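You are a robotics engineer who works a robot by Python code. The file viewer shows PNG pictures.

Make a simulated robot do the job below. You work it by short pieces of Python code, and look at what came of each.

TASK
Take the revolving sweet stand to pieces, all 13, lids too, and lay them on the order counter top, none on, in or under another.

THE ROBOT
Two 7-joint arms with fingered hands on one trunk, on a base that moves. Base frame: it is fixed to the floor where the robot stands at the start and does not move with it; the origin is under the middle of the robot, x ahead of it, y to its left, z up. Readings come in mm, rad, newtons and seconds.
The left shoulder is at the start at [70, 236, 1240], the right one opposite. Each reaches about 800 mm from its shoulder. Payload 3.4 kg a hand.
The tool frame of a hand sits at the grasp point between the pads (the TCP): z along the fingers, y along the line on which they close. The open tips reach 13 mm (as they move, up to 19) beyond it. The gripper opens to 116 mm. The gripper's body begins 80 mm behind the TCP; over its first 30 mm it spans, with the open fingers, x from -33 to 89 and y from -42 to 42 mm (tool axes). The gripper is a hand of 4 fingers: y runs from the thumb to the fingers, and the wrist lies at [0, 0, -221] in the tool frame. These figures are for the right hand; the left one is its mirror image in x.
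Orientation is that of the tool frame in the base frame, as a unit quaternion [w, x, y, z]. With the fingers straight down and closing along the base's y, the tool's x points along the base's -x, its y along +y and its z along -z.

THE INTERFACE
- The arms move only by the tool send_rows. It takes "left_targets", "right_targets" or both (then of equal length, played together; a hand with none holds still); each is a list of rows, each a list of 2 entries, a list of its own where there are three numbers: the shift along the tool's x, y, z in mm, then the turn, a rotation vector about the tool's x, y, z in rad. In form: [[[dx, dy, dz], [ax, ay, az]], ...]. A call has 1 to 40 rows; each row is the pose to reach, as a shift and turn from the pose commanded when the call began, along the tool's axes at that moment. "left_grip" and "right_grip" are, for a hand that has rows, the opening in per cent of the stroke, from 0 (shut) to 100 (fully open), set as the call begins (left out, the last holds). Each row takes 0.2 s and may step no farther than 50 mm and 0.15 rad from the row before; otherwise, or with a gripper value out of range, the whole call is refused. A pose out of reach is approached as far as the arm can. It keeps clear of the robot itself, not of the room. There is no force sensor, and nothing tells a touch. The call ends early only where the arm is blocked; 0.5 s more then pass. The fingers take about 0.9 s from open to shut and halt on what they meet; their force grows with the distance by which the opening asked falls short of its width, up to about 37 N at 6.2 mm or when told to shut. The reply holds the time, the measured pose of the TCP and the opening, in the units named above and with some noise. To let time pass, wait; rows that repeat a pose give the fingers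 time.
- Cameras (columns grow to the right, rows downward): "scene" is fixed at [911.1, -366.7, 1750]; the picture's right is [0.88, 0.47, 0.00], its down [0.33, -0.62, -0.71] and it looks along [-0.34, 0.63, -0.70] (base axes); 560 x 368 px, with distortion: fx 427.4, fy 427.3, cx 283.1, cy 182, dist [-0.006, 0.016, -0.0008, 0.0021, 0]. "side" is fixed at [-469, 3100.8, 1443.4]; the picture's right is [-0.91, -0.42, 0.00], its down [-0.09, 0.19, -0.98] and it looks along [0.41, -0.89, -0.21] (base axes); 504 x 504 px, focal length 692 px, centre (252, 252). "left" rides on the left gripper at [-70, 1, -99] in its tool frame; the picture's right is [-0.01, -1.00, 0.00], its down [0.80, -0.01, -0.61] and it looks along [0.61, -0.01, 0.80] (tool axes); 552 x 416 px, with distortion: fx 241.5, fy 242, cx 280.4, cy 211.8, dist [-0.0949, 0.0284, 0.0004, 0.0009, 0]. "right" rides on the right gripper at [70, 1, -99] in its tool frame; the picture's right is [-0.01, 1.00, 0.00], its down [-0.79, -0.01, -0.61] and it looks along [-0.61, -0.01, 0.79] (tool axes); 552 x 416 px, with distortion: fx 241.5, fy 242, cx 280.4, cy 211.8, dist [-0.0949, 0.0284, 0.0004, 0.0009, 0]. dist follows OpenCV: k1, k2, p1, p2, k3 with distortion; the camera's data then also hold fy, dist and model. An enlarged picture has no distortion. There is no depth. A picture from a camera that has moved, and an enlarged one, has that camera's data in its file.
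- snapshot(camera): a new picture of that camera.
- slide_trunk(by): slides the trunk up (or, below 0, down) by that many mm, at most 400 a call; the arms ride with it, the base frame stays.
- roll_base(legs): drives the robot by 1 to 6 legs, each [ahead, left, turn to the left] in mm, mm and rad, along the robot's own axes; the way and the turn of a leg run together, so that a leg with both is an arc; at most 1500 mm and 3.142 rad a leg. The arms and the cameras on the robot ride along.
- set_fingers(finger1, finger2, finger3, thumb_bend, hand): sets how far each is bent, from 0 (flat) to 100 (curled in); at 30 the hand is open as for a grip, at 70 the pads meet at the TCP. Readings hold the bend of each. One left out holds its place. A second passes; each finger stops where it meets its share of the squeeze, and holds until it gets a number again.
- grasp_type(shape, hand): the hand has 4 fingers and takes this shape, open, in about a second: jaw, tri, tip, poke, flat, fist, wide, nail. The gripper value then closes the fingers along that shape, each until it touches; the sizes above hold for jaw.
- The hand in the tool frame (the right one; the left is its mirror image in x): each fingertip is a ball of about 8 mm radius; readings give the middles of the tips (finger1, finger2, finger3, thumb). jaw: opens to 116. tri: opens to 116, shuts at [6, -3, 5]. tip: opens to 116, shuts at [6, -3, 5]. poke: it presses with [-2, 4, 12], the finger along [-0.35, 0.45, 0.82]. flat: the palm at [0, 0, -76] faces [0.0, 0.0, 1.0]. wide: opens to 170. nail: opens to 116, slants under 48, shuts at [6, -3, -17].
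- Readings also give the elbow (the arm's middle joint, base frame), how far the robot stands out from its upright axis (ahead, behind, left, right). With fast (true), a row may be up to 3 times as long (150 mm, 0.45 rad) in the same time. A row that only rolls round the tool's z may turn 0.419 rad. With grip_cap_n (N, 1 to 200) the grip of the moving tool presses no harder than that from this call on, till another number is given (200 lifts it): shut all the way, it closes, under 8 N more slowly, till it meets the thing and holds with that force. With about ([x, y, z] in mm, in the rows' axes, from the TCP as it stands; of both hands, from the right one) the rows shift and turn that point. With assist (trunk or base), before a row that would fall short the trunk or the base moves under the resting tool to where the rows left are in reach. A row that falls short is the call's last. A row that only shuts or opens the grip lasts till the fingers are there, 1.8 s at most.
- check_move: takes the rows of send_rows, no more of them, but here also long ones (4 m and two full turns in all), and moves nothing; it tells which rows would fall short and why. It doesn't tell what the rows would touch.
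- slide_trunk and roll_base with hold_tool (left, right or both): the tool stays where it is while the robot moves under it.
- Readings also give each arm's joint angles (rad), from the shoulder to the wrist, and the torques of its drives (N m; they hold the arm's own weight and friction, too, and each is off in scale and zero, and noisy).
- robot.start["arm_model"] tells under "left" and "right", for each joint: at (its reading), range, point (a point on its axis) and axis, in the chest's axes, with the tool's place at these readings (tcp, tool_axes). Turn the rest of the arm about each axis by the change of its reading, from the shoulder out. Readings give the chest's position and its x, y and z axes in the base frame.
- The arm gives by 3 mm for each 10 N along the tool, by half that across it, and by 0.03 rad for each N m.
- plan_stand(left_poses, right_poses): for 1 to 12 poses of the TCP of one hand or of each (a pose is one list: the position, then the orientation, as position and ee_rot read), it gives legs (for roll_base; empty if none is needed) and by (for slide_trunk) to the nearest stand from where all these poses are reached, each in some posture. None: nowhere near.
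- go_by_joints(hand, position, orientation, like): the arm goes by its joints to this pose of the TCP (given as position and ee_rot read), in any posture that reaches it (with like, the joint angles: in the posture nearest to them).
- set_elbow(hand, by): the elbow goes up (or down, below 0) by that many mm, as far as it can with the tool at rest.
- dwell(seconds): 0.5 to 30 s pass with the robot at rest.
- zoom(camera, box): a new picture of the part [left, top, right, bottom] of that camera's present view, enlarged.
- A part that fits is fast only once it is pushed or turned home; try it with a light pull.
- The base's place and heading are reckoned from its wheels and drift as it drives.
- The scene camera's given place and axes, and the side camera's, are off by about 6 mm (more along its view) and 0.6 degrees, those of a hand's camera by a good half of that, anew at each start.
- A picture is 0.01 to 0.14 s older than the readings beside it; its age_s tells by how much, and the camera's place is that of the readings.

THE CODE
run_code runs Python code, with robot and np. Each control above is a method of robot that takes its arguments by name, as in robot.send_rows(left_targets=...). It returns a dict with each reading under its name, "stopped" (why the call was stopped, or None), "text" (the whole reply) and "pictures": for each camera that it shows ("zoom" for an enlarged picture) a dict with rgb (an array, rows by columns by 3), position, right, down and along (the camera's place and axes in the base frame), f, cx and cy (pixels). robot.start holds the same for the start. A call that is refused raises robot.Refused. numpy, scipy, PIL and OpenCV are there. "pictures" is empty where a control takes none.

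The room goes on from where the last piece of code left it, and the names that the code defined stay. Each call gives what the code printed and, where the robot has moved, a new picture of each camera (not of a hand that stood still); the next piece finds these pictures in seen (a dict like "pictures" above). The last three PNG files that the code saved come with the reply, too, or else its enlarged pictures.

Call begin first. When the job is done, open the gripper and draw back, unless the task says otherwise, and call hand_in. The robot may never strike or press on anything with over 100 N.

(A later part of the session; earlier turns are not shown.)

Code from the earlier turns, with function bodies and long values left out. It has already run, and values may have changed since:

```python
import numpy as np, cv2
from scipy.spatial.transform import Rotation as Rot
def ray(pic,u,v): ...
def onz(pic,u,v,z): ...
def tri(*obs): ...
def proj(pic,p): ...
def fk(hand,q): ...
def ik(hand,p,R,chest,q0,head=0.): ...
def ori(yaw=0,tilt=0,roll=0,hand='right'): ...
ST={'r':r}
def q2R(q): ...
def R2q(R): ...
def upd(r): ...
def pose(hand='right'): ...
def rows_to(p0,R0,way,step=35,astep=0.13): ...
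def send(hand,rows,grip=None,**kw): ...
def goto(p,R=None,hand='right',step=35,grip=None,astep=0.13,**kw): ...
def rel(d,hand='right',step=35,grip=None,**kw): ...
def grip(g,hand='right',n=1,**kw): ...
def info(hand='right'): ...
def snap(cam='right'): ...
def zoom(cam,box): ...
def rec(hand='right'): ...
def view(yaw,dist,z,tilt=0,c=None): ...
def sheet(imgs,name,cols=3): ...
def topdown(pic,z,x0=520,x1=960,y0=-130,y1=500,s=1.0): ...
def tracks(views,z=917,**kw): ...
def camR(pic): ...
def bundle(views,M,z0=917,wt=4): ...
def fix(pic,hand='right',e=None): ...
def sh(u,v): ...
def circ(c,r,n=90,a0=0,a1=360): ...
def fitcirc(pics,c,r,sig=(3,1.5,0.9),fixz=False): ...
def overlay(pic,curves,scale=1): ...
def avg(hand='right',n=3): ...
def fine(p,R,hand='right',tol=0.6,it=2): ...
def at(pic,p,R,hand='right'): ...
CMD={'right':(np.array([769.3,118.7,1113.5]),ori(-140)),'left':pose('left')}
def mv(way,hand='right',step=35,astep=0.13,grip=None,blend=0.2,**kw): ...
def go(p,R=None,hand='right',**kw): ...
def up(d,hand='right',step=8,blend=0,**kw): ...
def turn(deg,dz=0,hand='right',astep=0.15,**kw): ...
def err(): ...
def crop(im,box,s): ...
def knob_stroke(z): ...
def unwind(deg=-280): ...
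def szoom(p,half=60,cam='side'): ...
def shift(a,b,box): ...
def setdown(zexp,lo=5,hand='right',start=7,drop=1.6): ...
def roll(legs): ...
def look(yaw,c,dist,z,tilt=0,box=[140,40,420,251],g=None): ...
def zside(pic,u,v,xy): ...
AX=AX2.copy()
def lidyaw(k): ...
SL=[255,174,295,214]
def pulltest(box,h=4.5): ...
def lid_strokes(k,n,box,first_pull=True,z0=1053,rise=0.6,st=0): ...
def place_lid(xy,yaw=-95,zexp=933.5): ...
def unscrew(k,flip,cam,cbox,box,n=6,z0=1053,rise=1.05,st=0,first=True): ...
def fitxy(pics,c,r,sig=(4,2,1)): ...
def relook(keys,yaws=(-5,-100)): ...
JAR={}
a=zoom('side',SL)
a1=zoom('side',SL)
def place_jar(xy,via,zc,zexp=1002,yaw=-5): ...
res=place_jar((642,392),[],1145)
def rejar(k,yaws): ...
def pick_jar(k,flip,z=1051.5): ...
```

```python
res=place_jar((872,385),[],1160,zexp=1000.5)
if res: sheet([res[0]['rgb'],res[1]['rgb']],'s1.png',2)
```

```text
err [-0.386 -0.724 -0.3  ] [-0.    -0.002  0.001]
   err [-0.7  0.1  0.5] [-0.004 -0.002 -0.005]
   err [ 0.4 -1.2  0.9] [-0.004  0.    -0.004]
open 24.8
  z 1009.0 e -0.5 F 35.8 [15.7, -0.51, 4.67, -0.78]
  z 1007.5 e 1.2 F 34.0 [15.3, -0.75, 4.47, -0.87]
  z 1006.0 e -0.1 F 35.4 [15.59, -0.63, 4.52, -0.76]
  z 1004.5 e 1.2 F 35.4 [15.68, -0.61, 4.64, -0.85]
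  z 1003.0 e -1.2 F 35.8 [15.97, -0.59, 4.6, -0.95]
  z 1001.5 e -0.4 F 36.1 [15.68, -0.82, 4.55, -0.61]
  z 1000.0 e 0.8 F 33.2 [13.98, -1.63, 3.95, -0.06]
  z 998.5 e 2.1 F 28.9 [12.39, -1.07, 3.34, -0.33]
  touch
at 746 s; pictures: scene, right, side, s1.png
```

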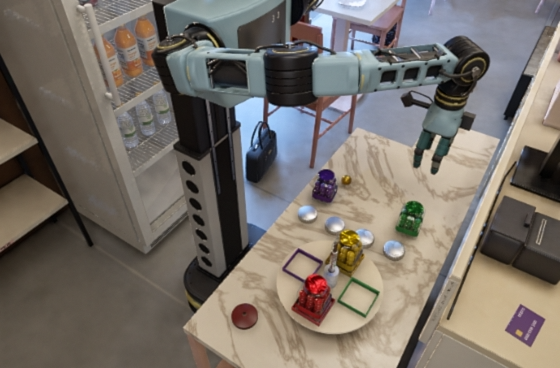

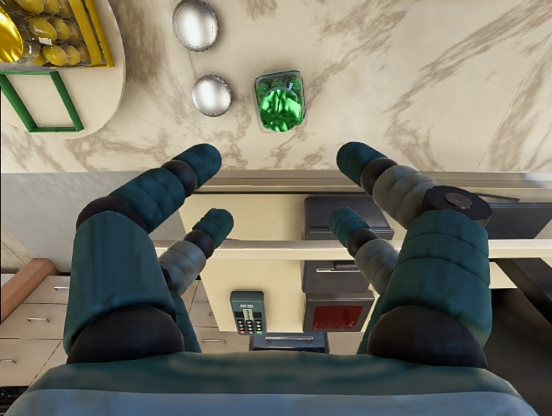

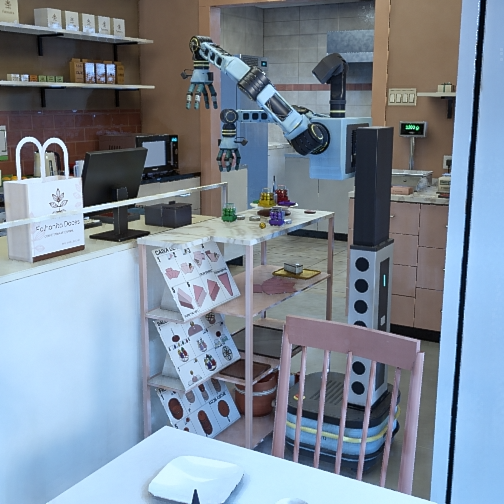

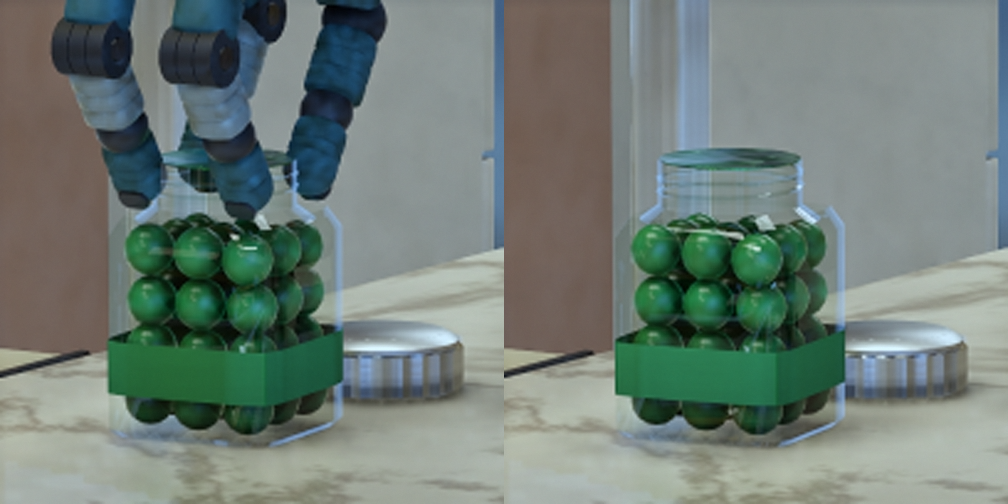

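```python
rejar('yellow',(-30,-97))
pick_jar('yellow',0)
```

```text
yellow [776.763 185.534] [ 0.577 -0.386] r 67.732747553024
   err [ 1.237  1.666 -1.5  ] [-0.002  0.     0.001]
open 24.5 [[19.5, 16.9, 4.0], [-18.9, 18.5, 3.8], [-18.6, -19.4, 4.3], [19.8, -15.8, 3.0]]
   err [0.49  0.333 0.3  ] [-0.002  0.     0.001]
open 24.5 [[19.3, 17.0, 3.3], [-18.9, 18.5, 3.8], [-18.6, -19.4, 4.3], [18.9, -16.6, 2.7]]
at 761 s; pictures: scene, right, side, s1.png
```

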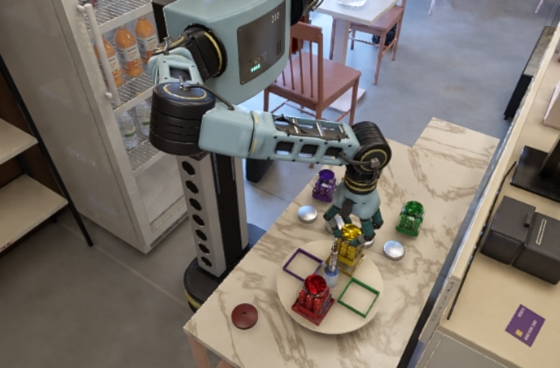

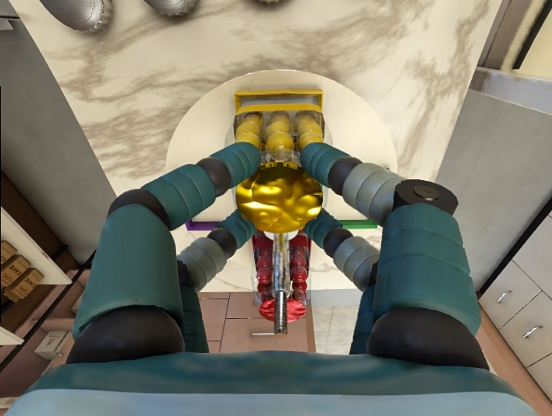

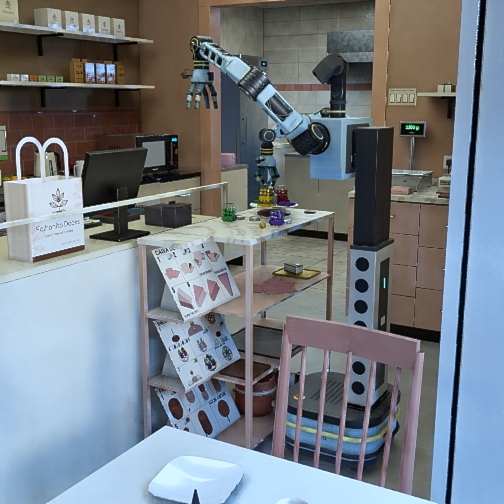

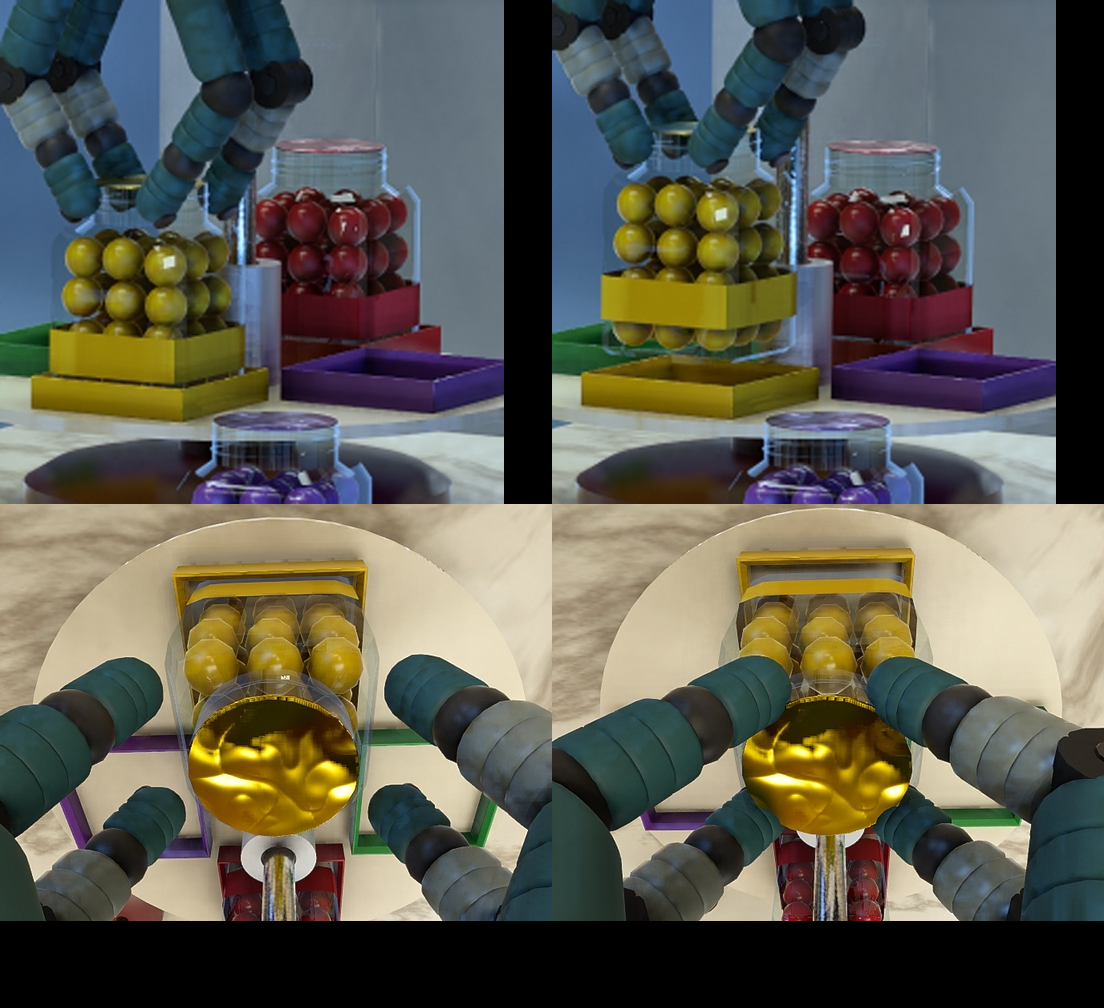

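```python
res=place_jar((795,388),[],1130,zexp=1000.5)
if res: sheet([res[0]['rgb'],res[1]['rgb']],'s1.png',2)
```

```text
err [-0.41  -0.167 -0.3  ] [-0.001  0.001  0.001]
   err [0.8 0.9 2.2] [-0.004  0.    -0.003]
   err [0.  0.6 0.2] [-0.002  0.    -0.002]
open 24.0
  z 1009.0 e -0.6 F 30.9 [13.62, -0.72, 5.96, -0.97]
  z 1007.5 e 0.6 F 33.5 [14.21, 0.04, 5.7, -0.89]
  z 1006.0 e 0.0 F 33.4 [13.94, -0.23, 5.87, -0.58]
  z 1004.5 e 0.0 F 32.4 [14.01, -0.3, 5.8, -0.94]
  z 1003.0 e -0.4 F 34.7 [14.25, 0.1, 5.8, -0.55]
  z 1001.5 e 0.0 F 33.2 [13.96, -0.34, 5.62, -0.6]
  z 1000.0 e 1.4 F 30.3 [13.22, -0.86, 5.05, -0.63]
  z 998.5 e 2.8 F 27.0 [12.01, -0.72, 4.2, -0.7]
  touch
at 782 s; pictures: scene, right, side, s1.png
```

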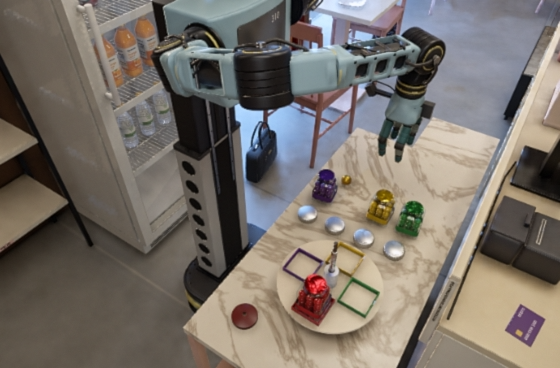

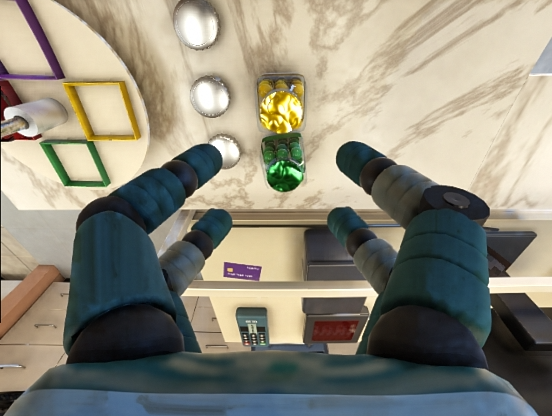

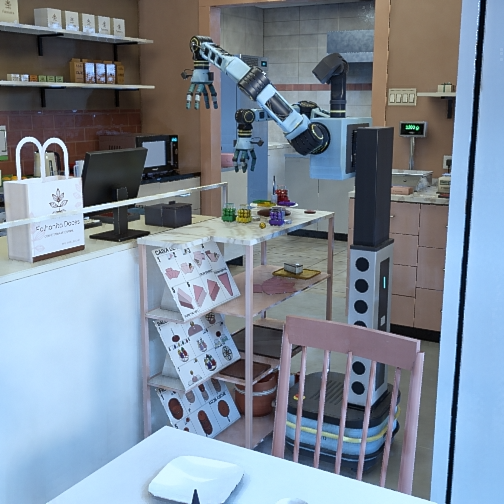

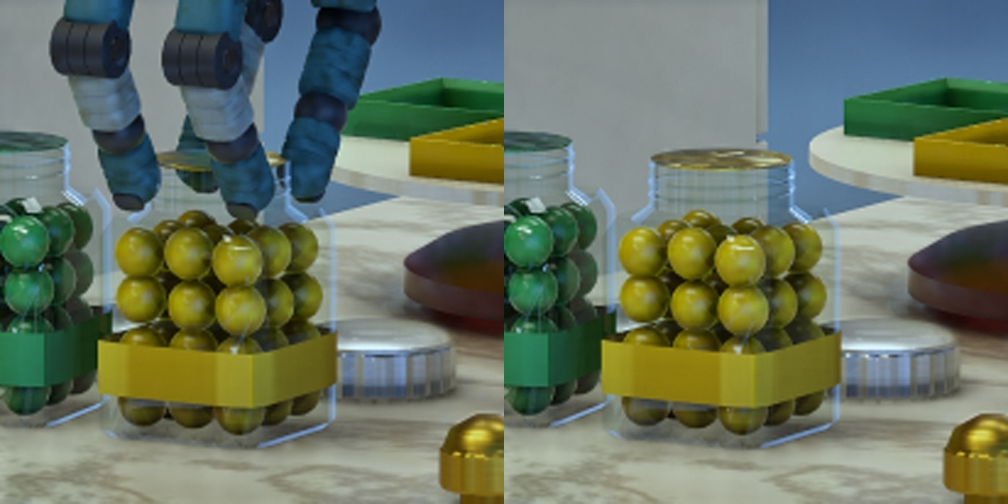

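```python
rejar('red',(-30,-96))
pick_jar('red',-180)
```

```text
red [759.034  50.945] [-1.763 -0.601] r 68.01953082631925
   err [-0.034 -1.545  0.8  ] [ 0.004  0.001 -0.002]
open 24.8 [[18.3, 19.1, 4.0], [-19.8, 18.3, 3.7], [-18.6, -18.3, 4.1], [19.2, -18.7, 3.8]]
   err [-0.327 -0.136 -1.06 ] [ 0.003  0.001 -0.002]
open 24.6 [[18.3, 19.1, 4.0], [-19.8, 18.3, 3.7], [-18.4, -17.7, 4.5], [19.0, -17.5, 3.4]]
at 798 s; pictures: scene, right, side, s1.png
```

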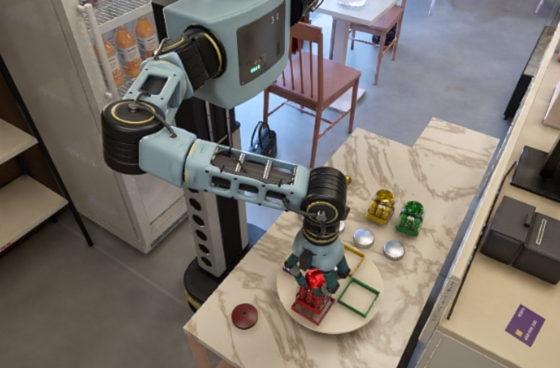

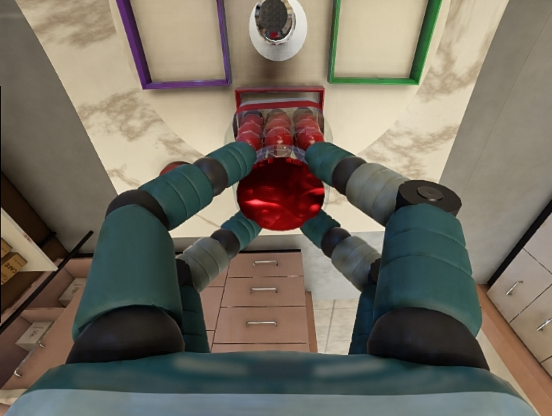

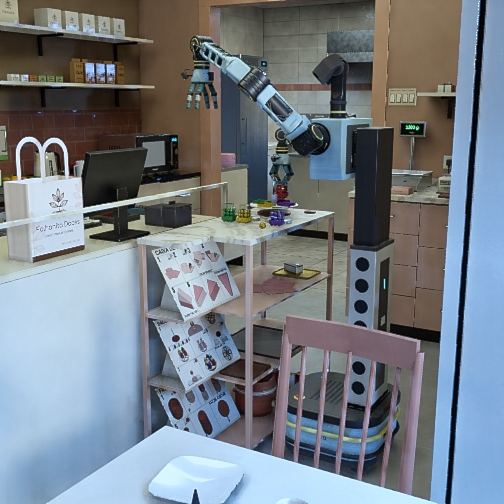

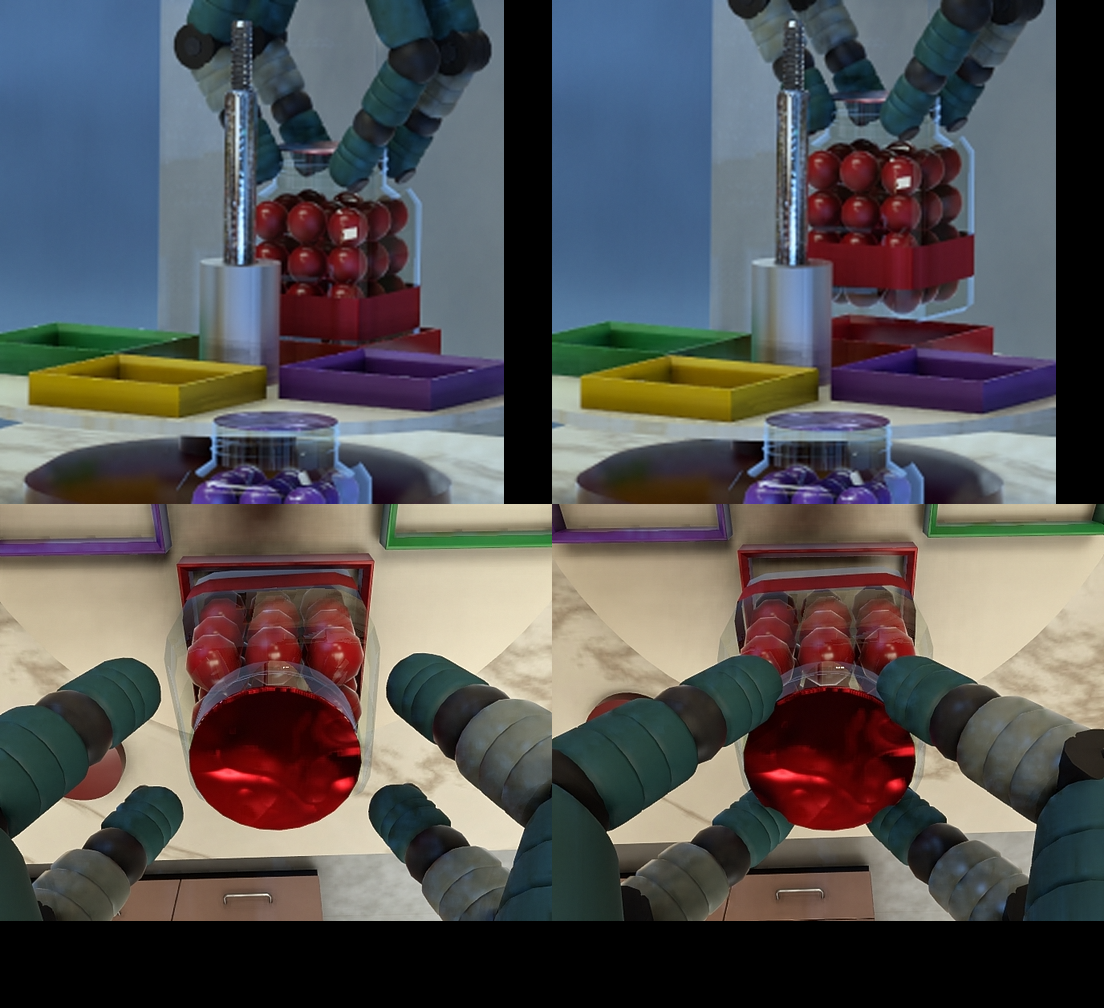

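```python
res=place_jar((718.5,390),[(685,55),(675,200)],1150,zexp=1001)
if res: sheet([res[0]['rgb'],res[1]['rgb']],'s1.png',2)
```

```text
err [-1.027 -0.736 -0.5  ] [ 0.004 -0.001 -0.002]
   err [-0.5  1.1  0.8] [-0.002 -0.004  0.003]
   err [ 0.8 -0.4 -1.8] [ 0.    -0.004  0.001]
open 24.5
  z 1009.5 e -0.8 F 32.1 [12.5, -0.75, 6.03, -0.15]
  z 1008.0 e 0.5 F 33.6 [12.42, -0.13, 6.08, 0.12]
  z 1006.5 e -0.6 F 32.2 [12.46, -0.43, 6.23, -0.3]
  z 1005.0 e 0.0 F 32.6 [12.47, -0.52, 5.98, -0.02]
  z 1003.5 e -0.3 F 31.1 [12.06, -0.67, 6.01, -0.12]
  z 1002.0 e -0.8 F 30.7 [11.94, -0.93, 6.11, -0.03]
  z 1000.5 e 0.5 F 30.7 [11.18, -0.3, 4.93, 0.51]
  z 999.0 e 1.8 F 23.6 [9.43, -0.61, 3.57, 0.0]
  touch
at 821 s; pictures: scene, right, side, s1.png
```

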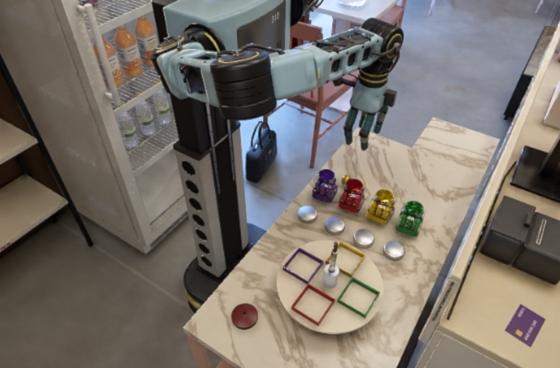

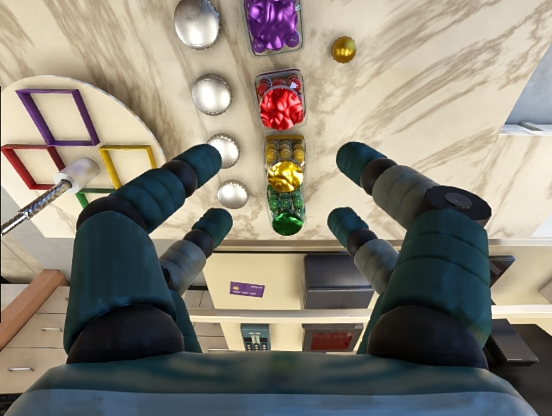

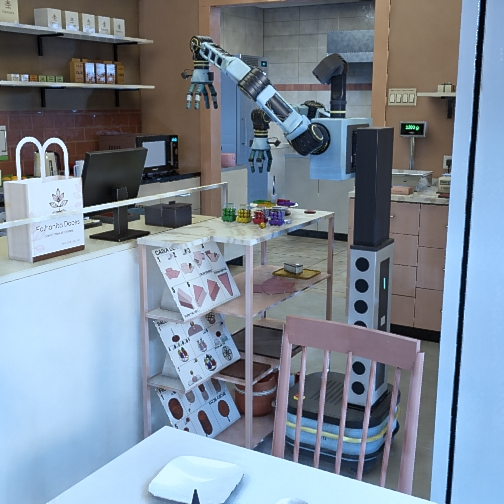

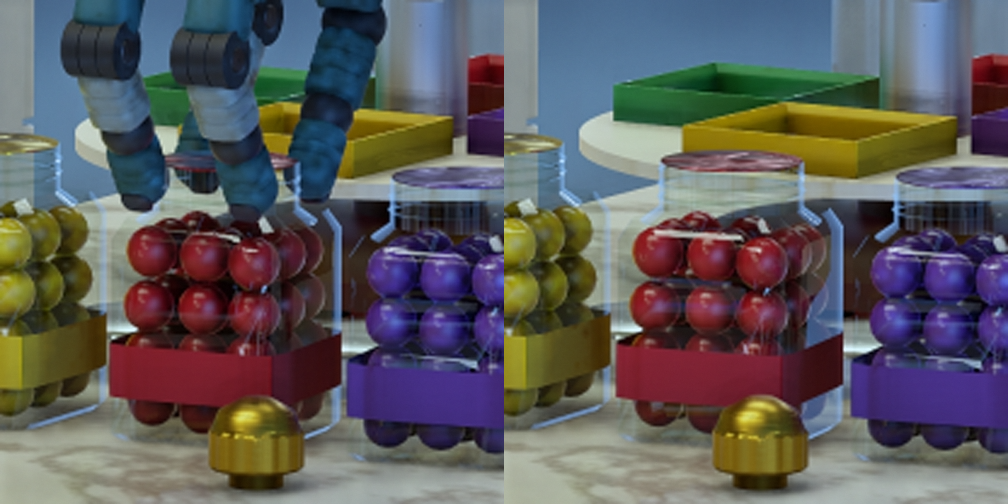

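```python
W=[look(-7,AX,40,1170,g=100),look(-90,AX,40,1170),look(65,AX,40,1170),look(-7,AX,110,1100,tilt=15)]
h=fitcirc(W,[*AX,1018.5],14.7,sig=(3,1.5,0.9)); print('hub',h)
t=fitcirc(W,[*AX,973],112.5,sig=(3,1.5,0.9)); print('tray',t)
s=fitcirc(W,[*h[:2],1108],3.3,sig=(1.5,0.9)); print('stub',s)
cv=[circ(h[:3],h[3],30),circ(t[:3],t[3],100),circ(s[:3],s[3],10)]
sheet([overlay(w,cv,1.3) for w in W],'s1.png',2)
ch=ST['r']['chest position']; q0=np.array(ST['r']['right_joint angles']); print(ch)
for p,y in [((768,118,1003),-7),((768,118,1170),-7),((800,350,1170),10),((830,570,1100),20),((830,570,958),20)]:
    q,e=ik('right',p,ori(y,38),ch,q0,head=-0.092); print(p,q,round(e,1),(Rot.from_euler('z',-0.092).apply(fk('right',q)[2][3])+ch).round())
```

```text
hub [ 768.098  118.493 1018.649   15.071]
tray [767.948 118.725 973.309 112.611]
stub [ 767.801  118.938 1109.524    3.275]
[307.4, 477.5, 1310.1]
(768, 118, 1003) [ 1.475  1.374 -1.931  2.149  0.63  -0.856 -0.355] 0.0 [ 406.  -34. 1293.]
(768, 118, 1170) [ 1.838  1.468 -1.727  2.257  1.158 -1.198 -0.672] 0.0 [ 382.  -38. 1321.]
(800, 350, 1170) [ 1.766  0.775 -1.658  2.14   1.106 -1.256 -0.371] 0.0 [ 547.   46. 1350.]
(830, 570, 1100) [ 1.593  0.029 -1.704  1.541  0.972 -1.162 -0.33 ] 0.0 [ 627.  230. 1313.]
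(830, 570, 958) [ 1.28  -0.029 -1.822  1.35   0.664 -1.    -0.272] 0.0 [ 614.  247. 1226.]
at 836 s; pictures: scene, right, side, s1.png
```

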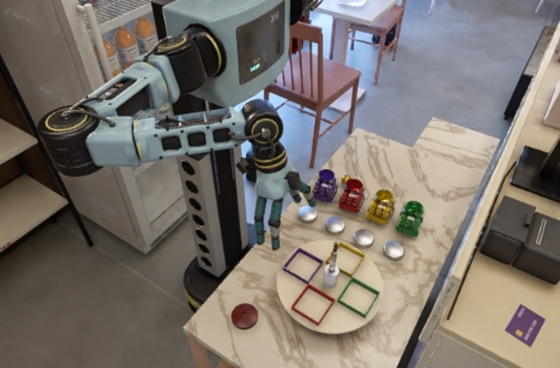

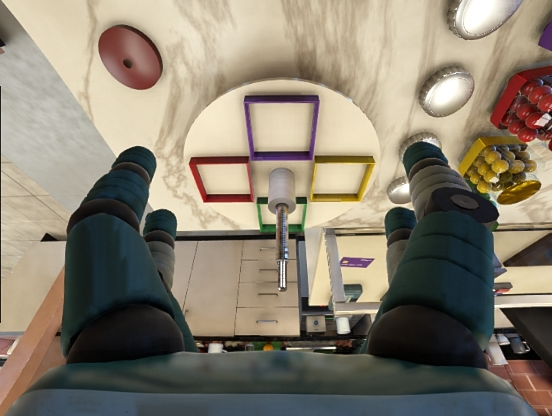

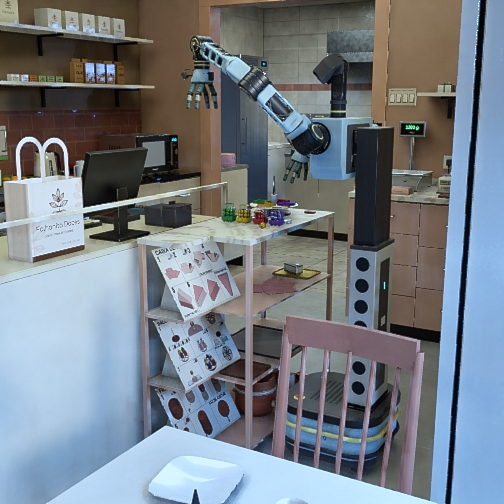

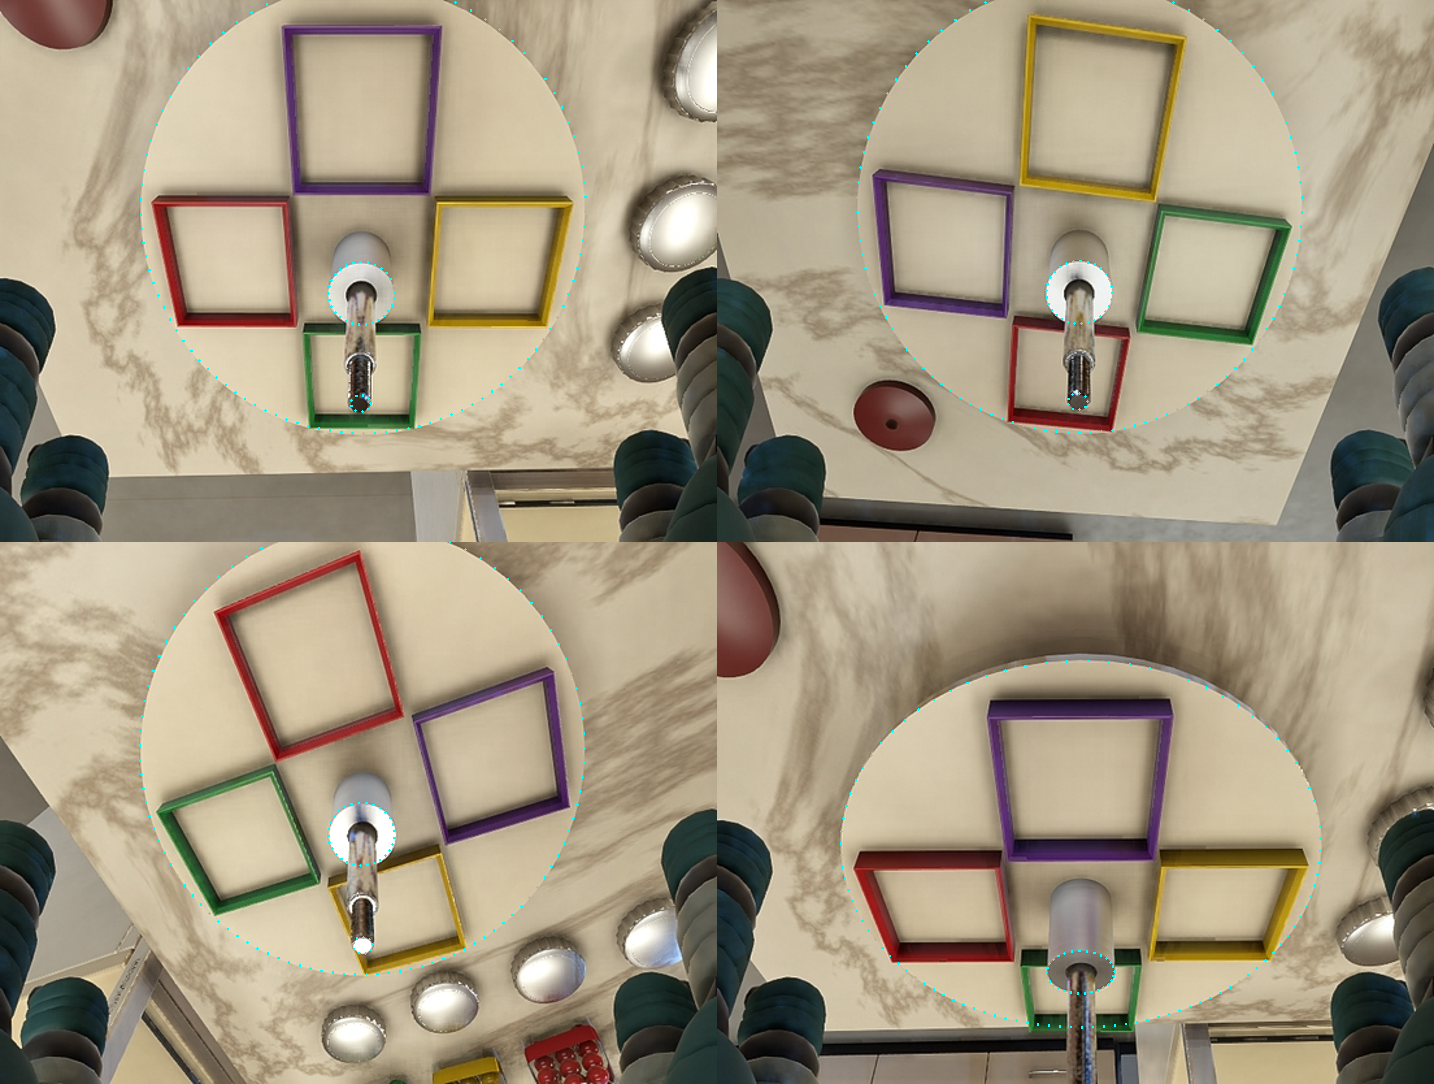

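```python
AX=np.array([768.0,118.7])
Rt=ori(-7,38)
def tcp_for(mid,R): return np.array(mid,float)-4.5*R[:,2]
fw=np.array([np.cos(np.radians(-7)),np.sin(np.radians(-7))])
go(tcp_for([*(AX-70*fw),1070],Rt),Rt,grip=32,astep=0.1); err()
go(tcp_for([*AX,1048],Rt),Rt,step=15); err()
a=zoom('side',SL); b=snap()
go(tcp_for([*AX,1018],Rt),Rt,step=8); err(); info()
a1=zoom('side',SL); b1=zoom('right',[150,70,410,276]); c=zoom('scene',[280,200,380,310])
p,R=CMD['right']
sheet([a['rgb'],a1['rgb'],overlay(at(b1,p,R),[circ([*AX,1018],15,30),circ([*AX,973],15,30)]),c['rgb']],'s1.png',2)
```

```text
err [ 0.228 -1.068 -0.046] [ 0.002 -0.002  0.006]
   err [-0.05   0.562 -0.446] [ 0.001  0.    -0.004]
   err [ 1.15   0.262 -0.246] [ 0.002 -0.    -0.002]
right t 840.4 p [ 766.4  119.3 1021.3] z [ 0.611 -0.074 -0.788] x [-0.782  0.099 -0.615] open 36.5 
   q [ 1.555  1.41  -1.96   2.201  0.674 -0.888 -0.382] tau [ 6.6  -0.28  4.89  1.69 -0.5   0.35 -0.06] elb [399.5, -34.3, 1301.8] 
   bend [57.0, 57.0, 57.0, 58.0] tips [[19.3, 25.7, 5.3], [-20.0, 26.3, 5.0], [-19.3, -27.3, 5.1], [17.9, -26.2, 4.7]]
at 840 s; pictures: scene, right, side, s1.png
```

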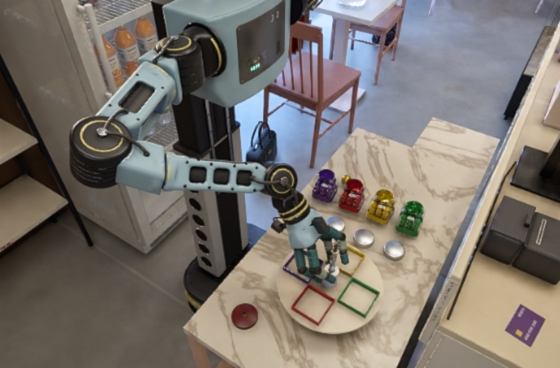

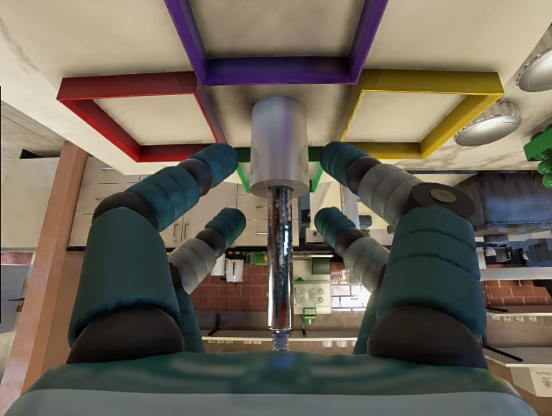

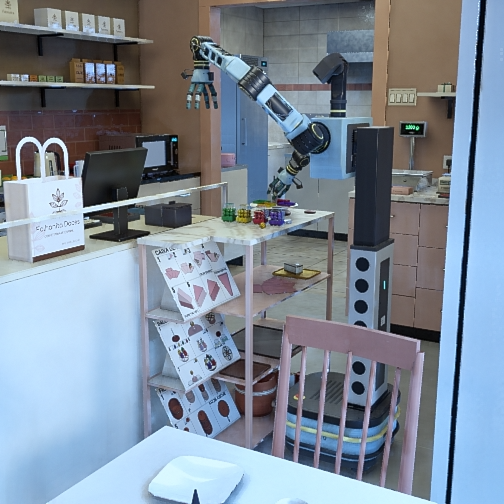

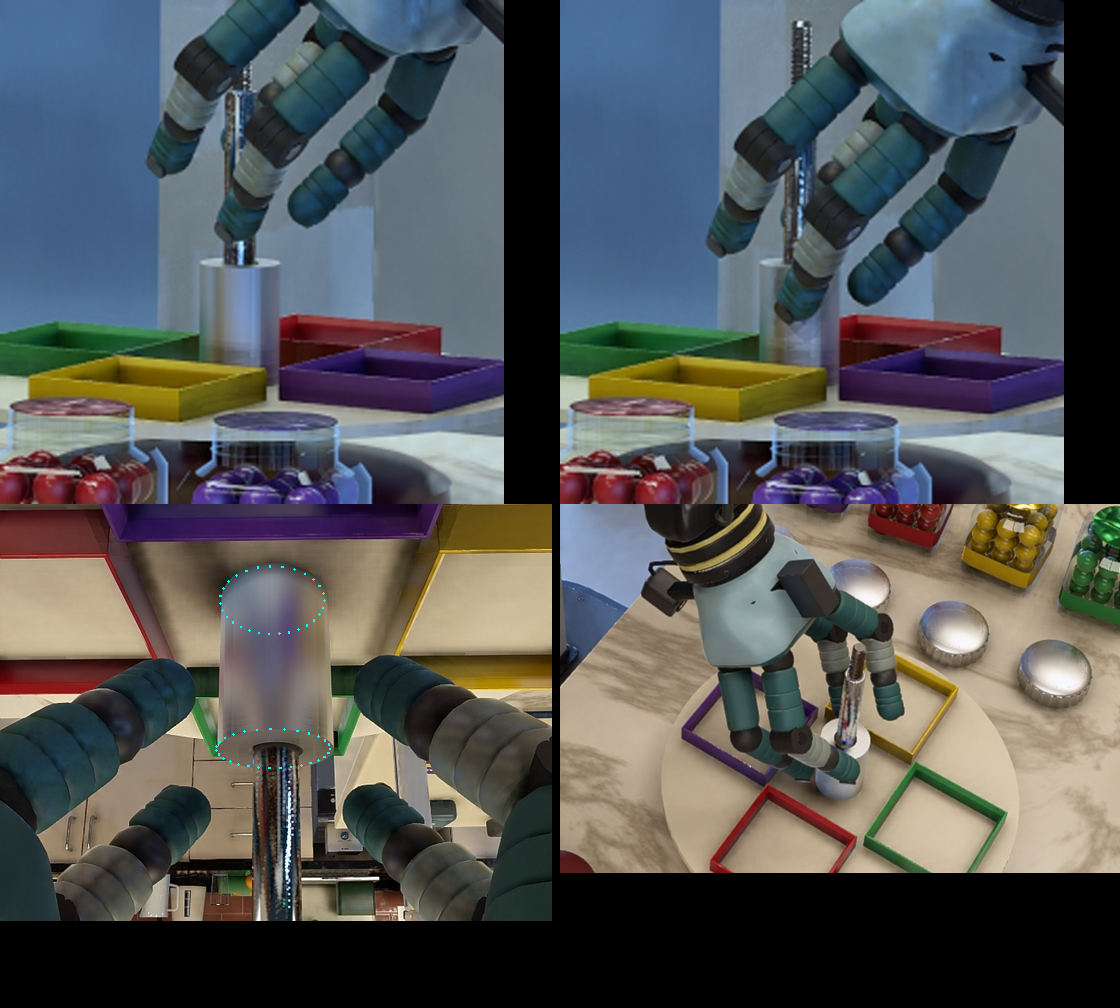

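```python
go(tcp_for([*AX,1010],Rt),Rt,step=8); err()
a=zoom('side',[255,160,305,210])
sheet([a['rgb']],'s1.png',1)
```

```text
err [-0.95   0.162  0.654] [ 0.002 -0.    -0.002]
at 841 s; pictures: scene, right, side, s1.png
```

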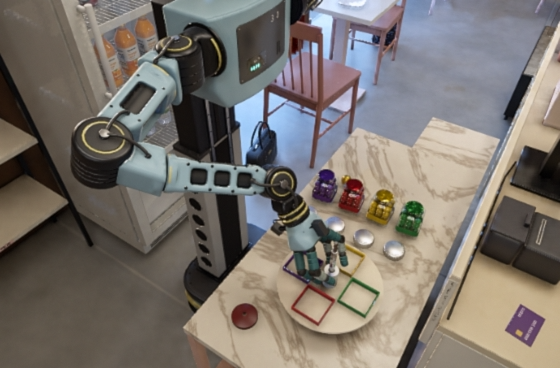

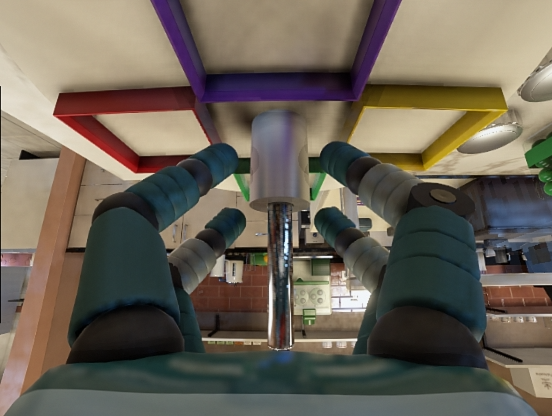

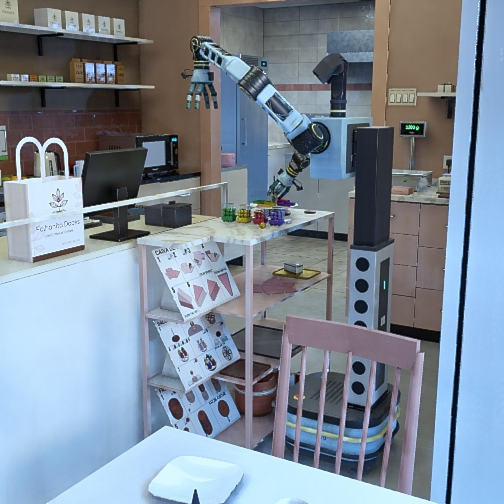

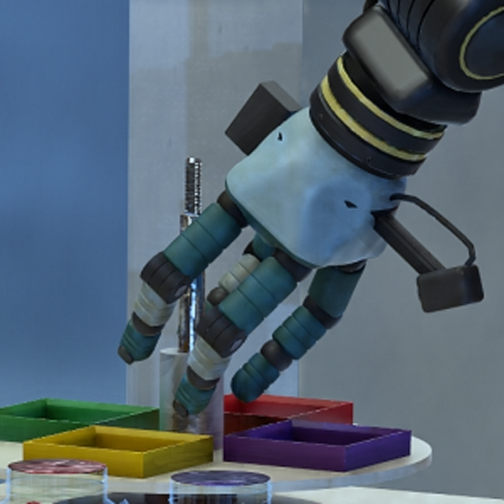

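```python
go(tcp_for([*AX,1000],Rt),Rt,step=5); err()
a=zoom('side',SL)
grip(22,n=1); r=grip(0,n=4,grip_cap_n=30); info()
a1=zoom('side',SL); b1=zoom('right',[150,70,410,276])
up(12,step=2); err(); info()
a2=zoom('side',SL); b2=zoom('right',[150,70,410,276])
sheet([a['rgb'],a1['rgb'],a2['rgb'],b1['rgb'],b2['rgb']],'s1.png',3)
```

```text
err [-0.35   0.062 -1.546] [ 0.002 -0.    -0.002]
right t 844.1 p [ 766.   118.9 1002.4] z [ 0.603 -0.075 -0.794] x [-0.788  0.097 -0.608] open 13.4 
   q [ 1.517  1.382 -1.974  2.168  0.63  -0.862 -0.347] tau [ 6.16 -0.89  4.11  1.97 -0.04  0.19 -0.1 ] elb [404.6, -34.5, 1298.0] 
   bend [67.0, 67.0, 68.0, 66.0] tips [[19.4, 13.1, 3.8], [-19.2, 11.0, 3.7], [-18.7, -12.0, 3.0], [18.6, -12.7, 3.9]]
   err [ 0.02  -0.05  -2.837] [ 0.003  0.019 -0.002]
right t 845.7 p [ 765.2  119.  1012.4] z [ 0.596 -0.073 -0.8  ] x [-0.793  0.1   -0.6  ] open 13.2 
   q [ 1.534  1.391 -1.957  2.18   0.677 -0.885 -0.38 ] tau [12.38  0.33  9.96  0.54 -2.17  0.74 -0.02] elb [402.5, -34.5, 1299.2] 
   bend [67.0, 68.0, 68.0, 66.0] tips [[19.4, 13.1, 3.8], [-19.2, 11.0, 3.7], [-18.7, -12.0, 3.0], [19.9, -12.0, 3.6]]
at 846 s; pictures: scene, right, side, s1.png
```

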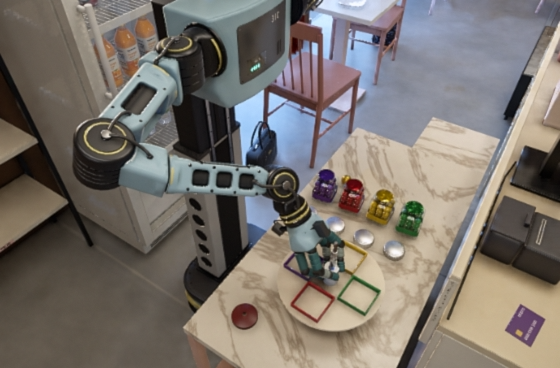

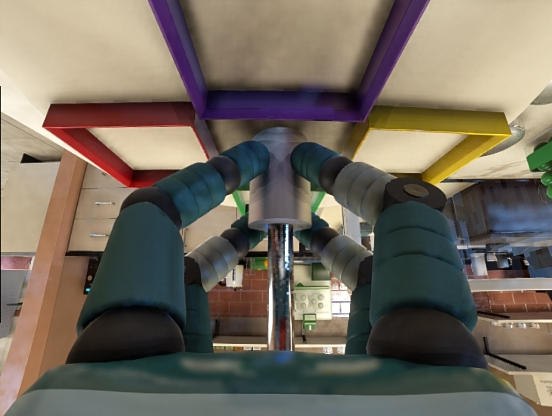

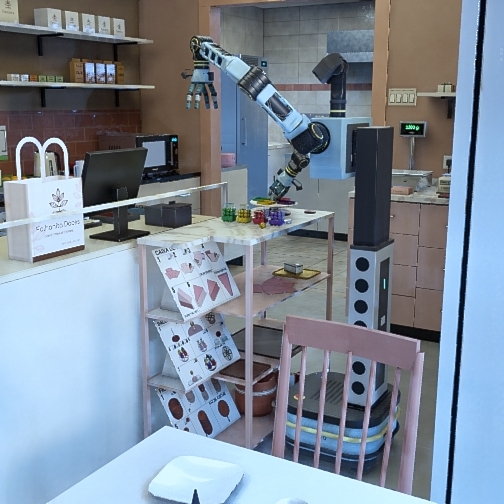

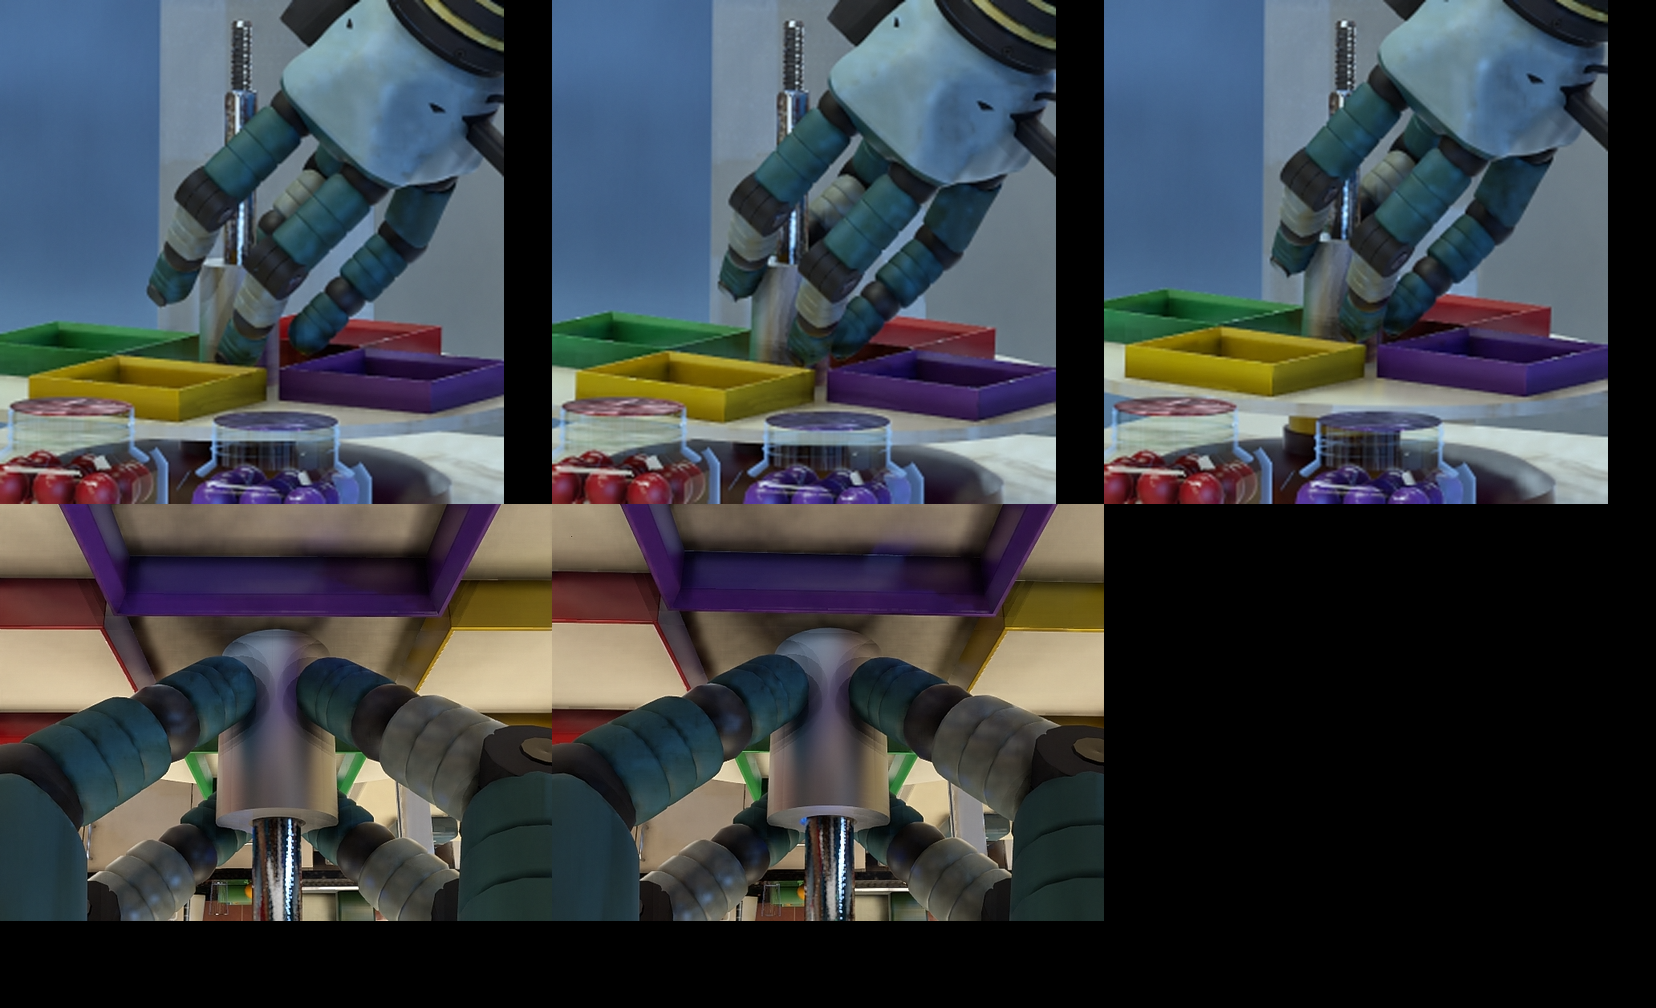

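```python
up(-11,step=2); err(); info()
grip(20,n=1); grip(30,n=2)
a=zoom('side',SL)
up(40,step=8); err()
def tcp_pinch(pt,R,x=19): return np.array(pt,float)-4.2*R[:,2]-x*R[:,0]
Rt=ori(-7,48)
go(tcp_pinch([*AX,1040],Rt),Rt,step=8,astep=0.05,grip=36); err()
go(tcp_pinch([*AX,1004],Rt),Rt,step=8); err(); info()
a1=zoom('side',[255,165,305,215]); b1=zoom('right',[150,70,410,276]); c=zoom('scene',[280,200,380,310])
p,R=CMD['right']
sheet([a['rgb'],a1['rgb'],overlay(at(b1,p,R),[circ([*AX,1018],15,30),circ([*AX,973],15,30)]),c['rgb']],'s1.png',2)
```

```text
err [ 0.72  -0.45   2.663] [ 0.001  0.015 -0.   ]
right t 847.5 p [ 765.9  118.6 1006.9] z [ 0.599 -0.075 -0.797] x [-0.791  0.097 -0.604] open 13.3 
   q [ 1.517  1.381 -1.96   2.166  0.654 -0.873 -0.365] tau [ 5.35 -0.91  3.39  1.93 -0.04  0.65 -0.13] elb [402.8, -34.8, 1295.9] 
   bend [67.0, 68.0, 68.0, 66.0] tips [[19.2, 13.0, 2.8], [-19.1, 11.0, 3.8], [-19.0, -11.6, 4.1], [19.9, -11.6, 3.9]]
   err [-0.98   0.05  -1.537] [-0.  0. -0.]
   err [-0.121  1.569  0.77 ] [-0.001  0.     0.001]
   err [-0.521 -1.231 -2.53 ] [-0.001  0.     0.001]
right t 853.8 p [ 777.   116.3 1018.4] z [ 0.738 -0.09  -0.669] x [-0.664  0.08  -0.743] open 41.9 
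   q [ 1.429  1.419 -1.937  2.21   0.316 -0.815 -0.152] tau [ 6.23  0.03  4.79  1.73 -0.55  0.22 -0.09] elb [395.4, -33.9, 1294.3] 
   bend [56.0, 56.0, 56.0, 55.0] tips [[18.6, 28.5, 4.7], [-19.1, 27.4, 3.8], [-19.8, -29.5, 4.4], [17.4, -29.0, 4.7]]
at 854 s; pictures: scene, right, side, s1.png
```

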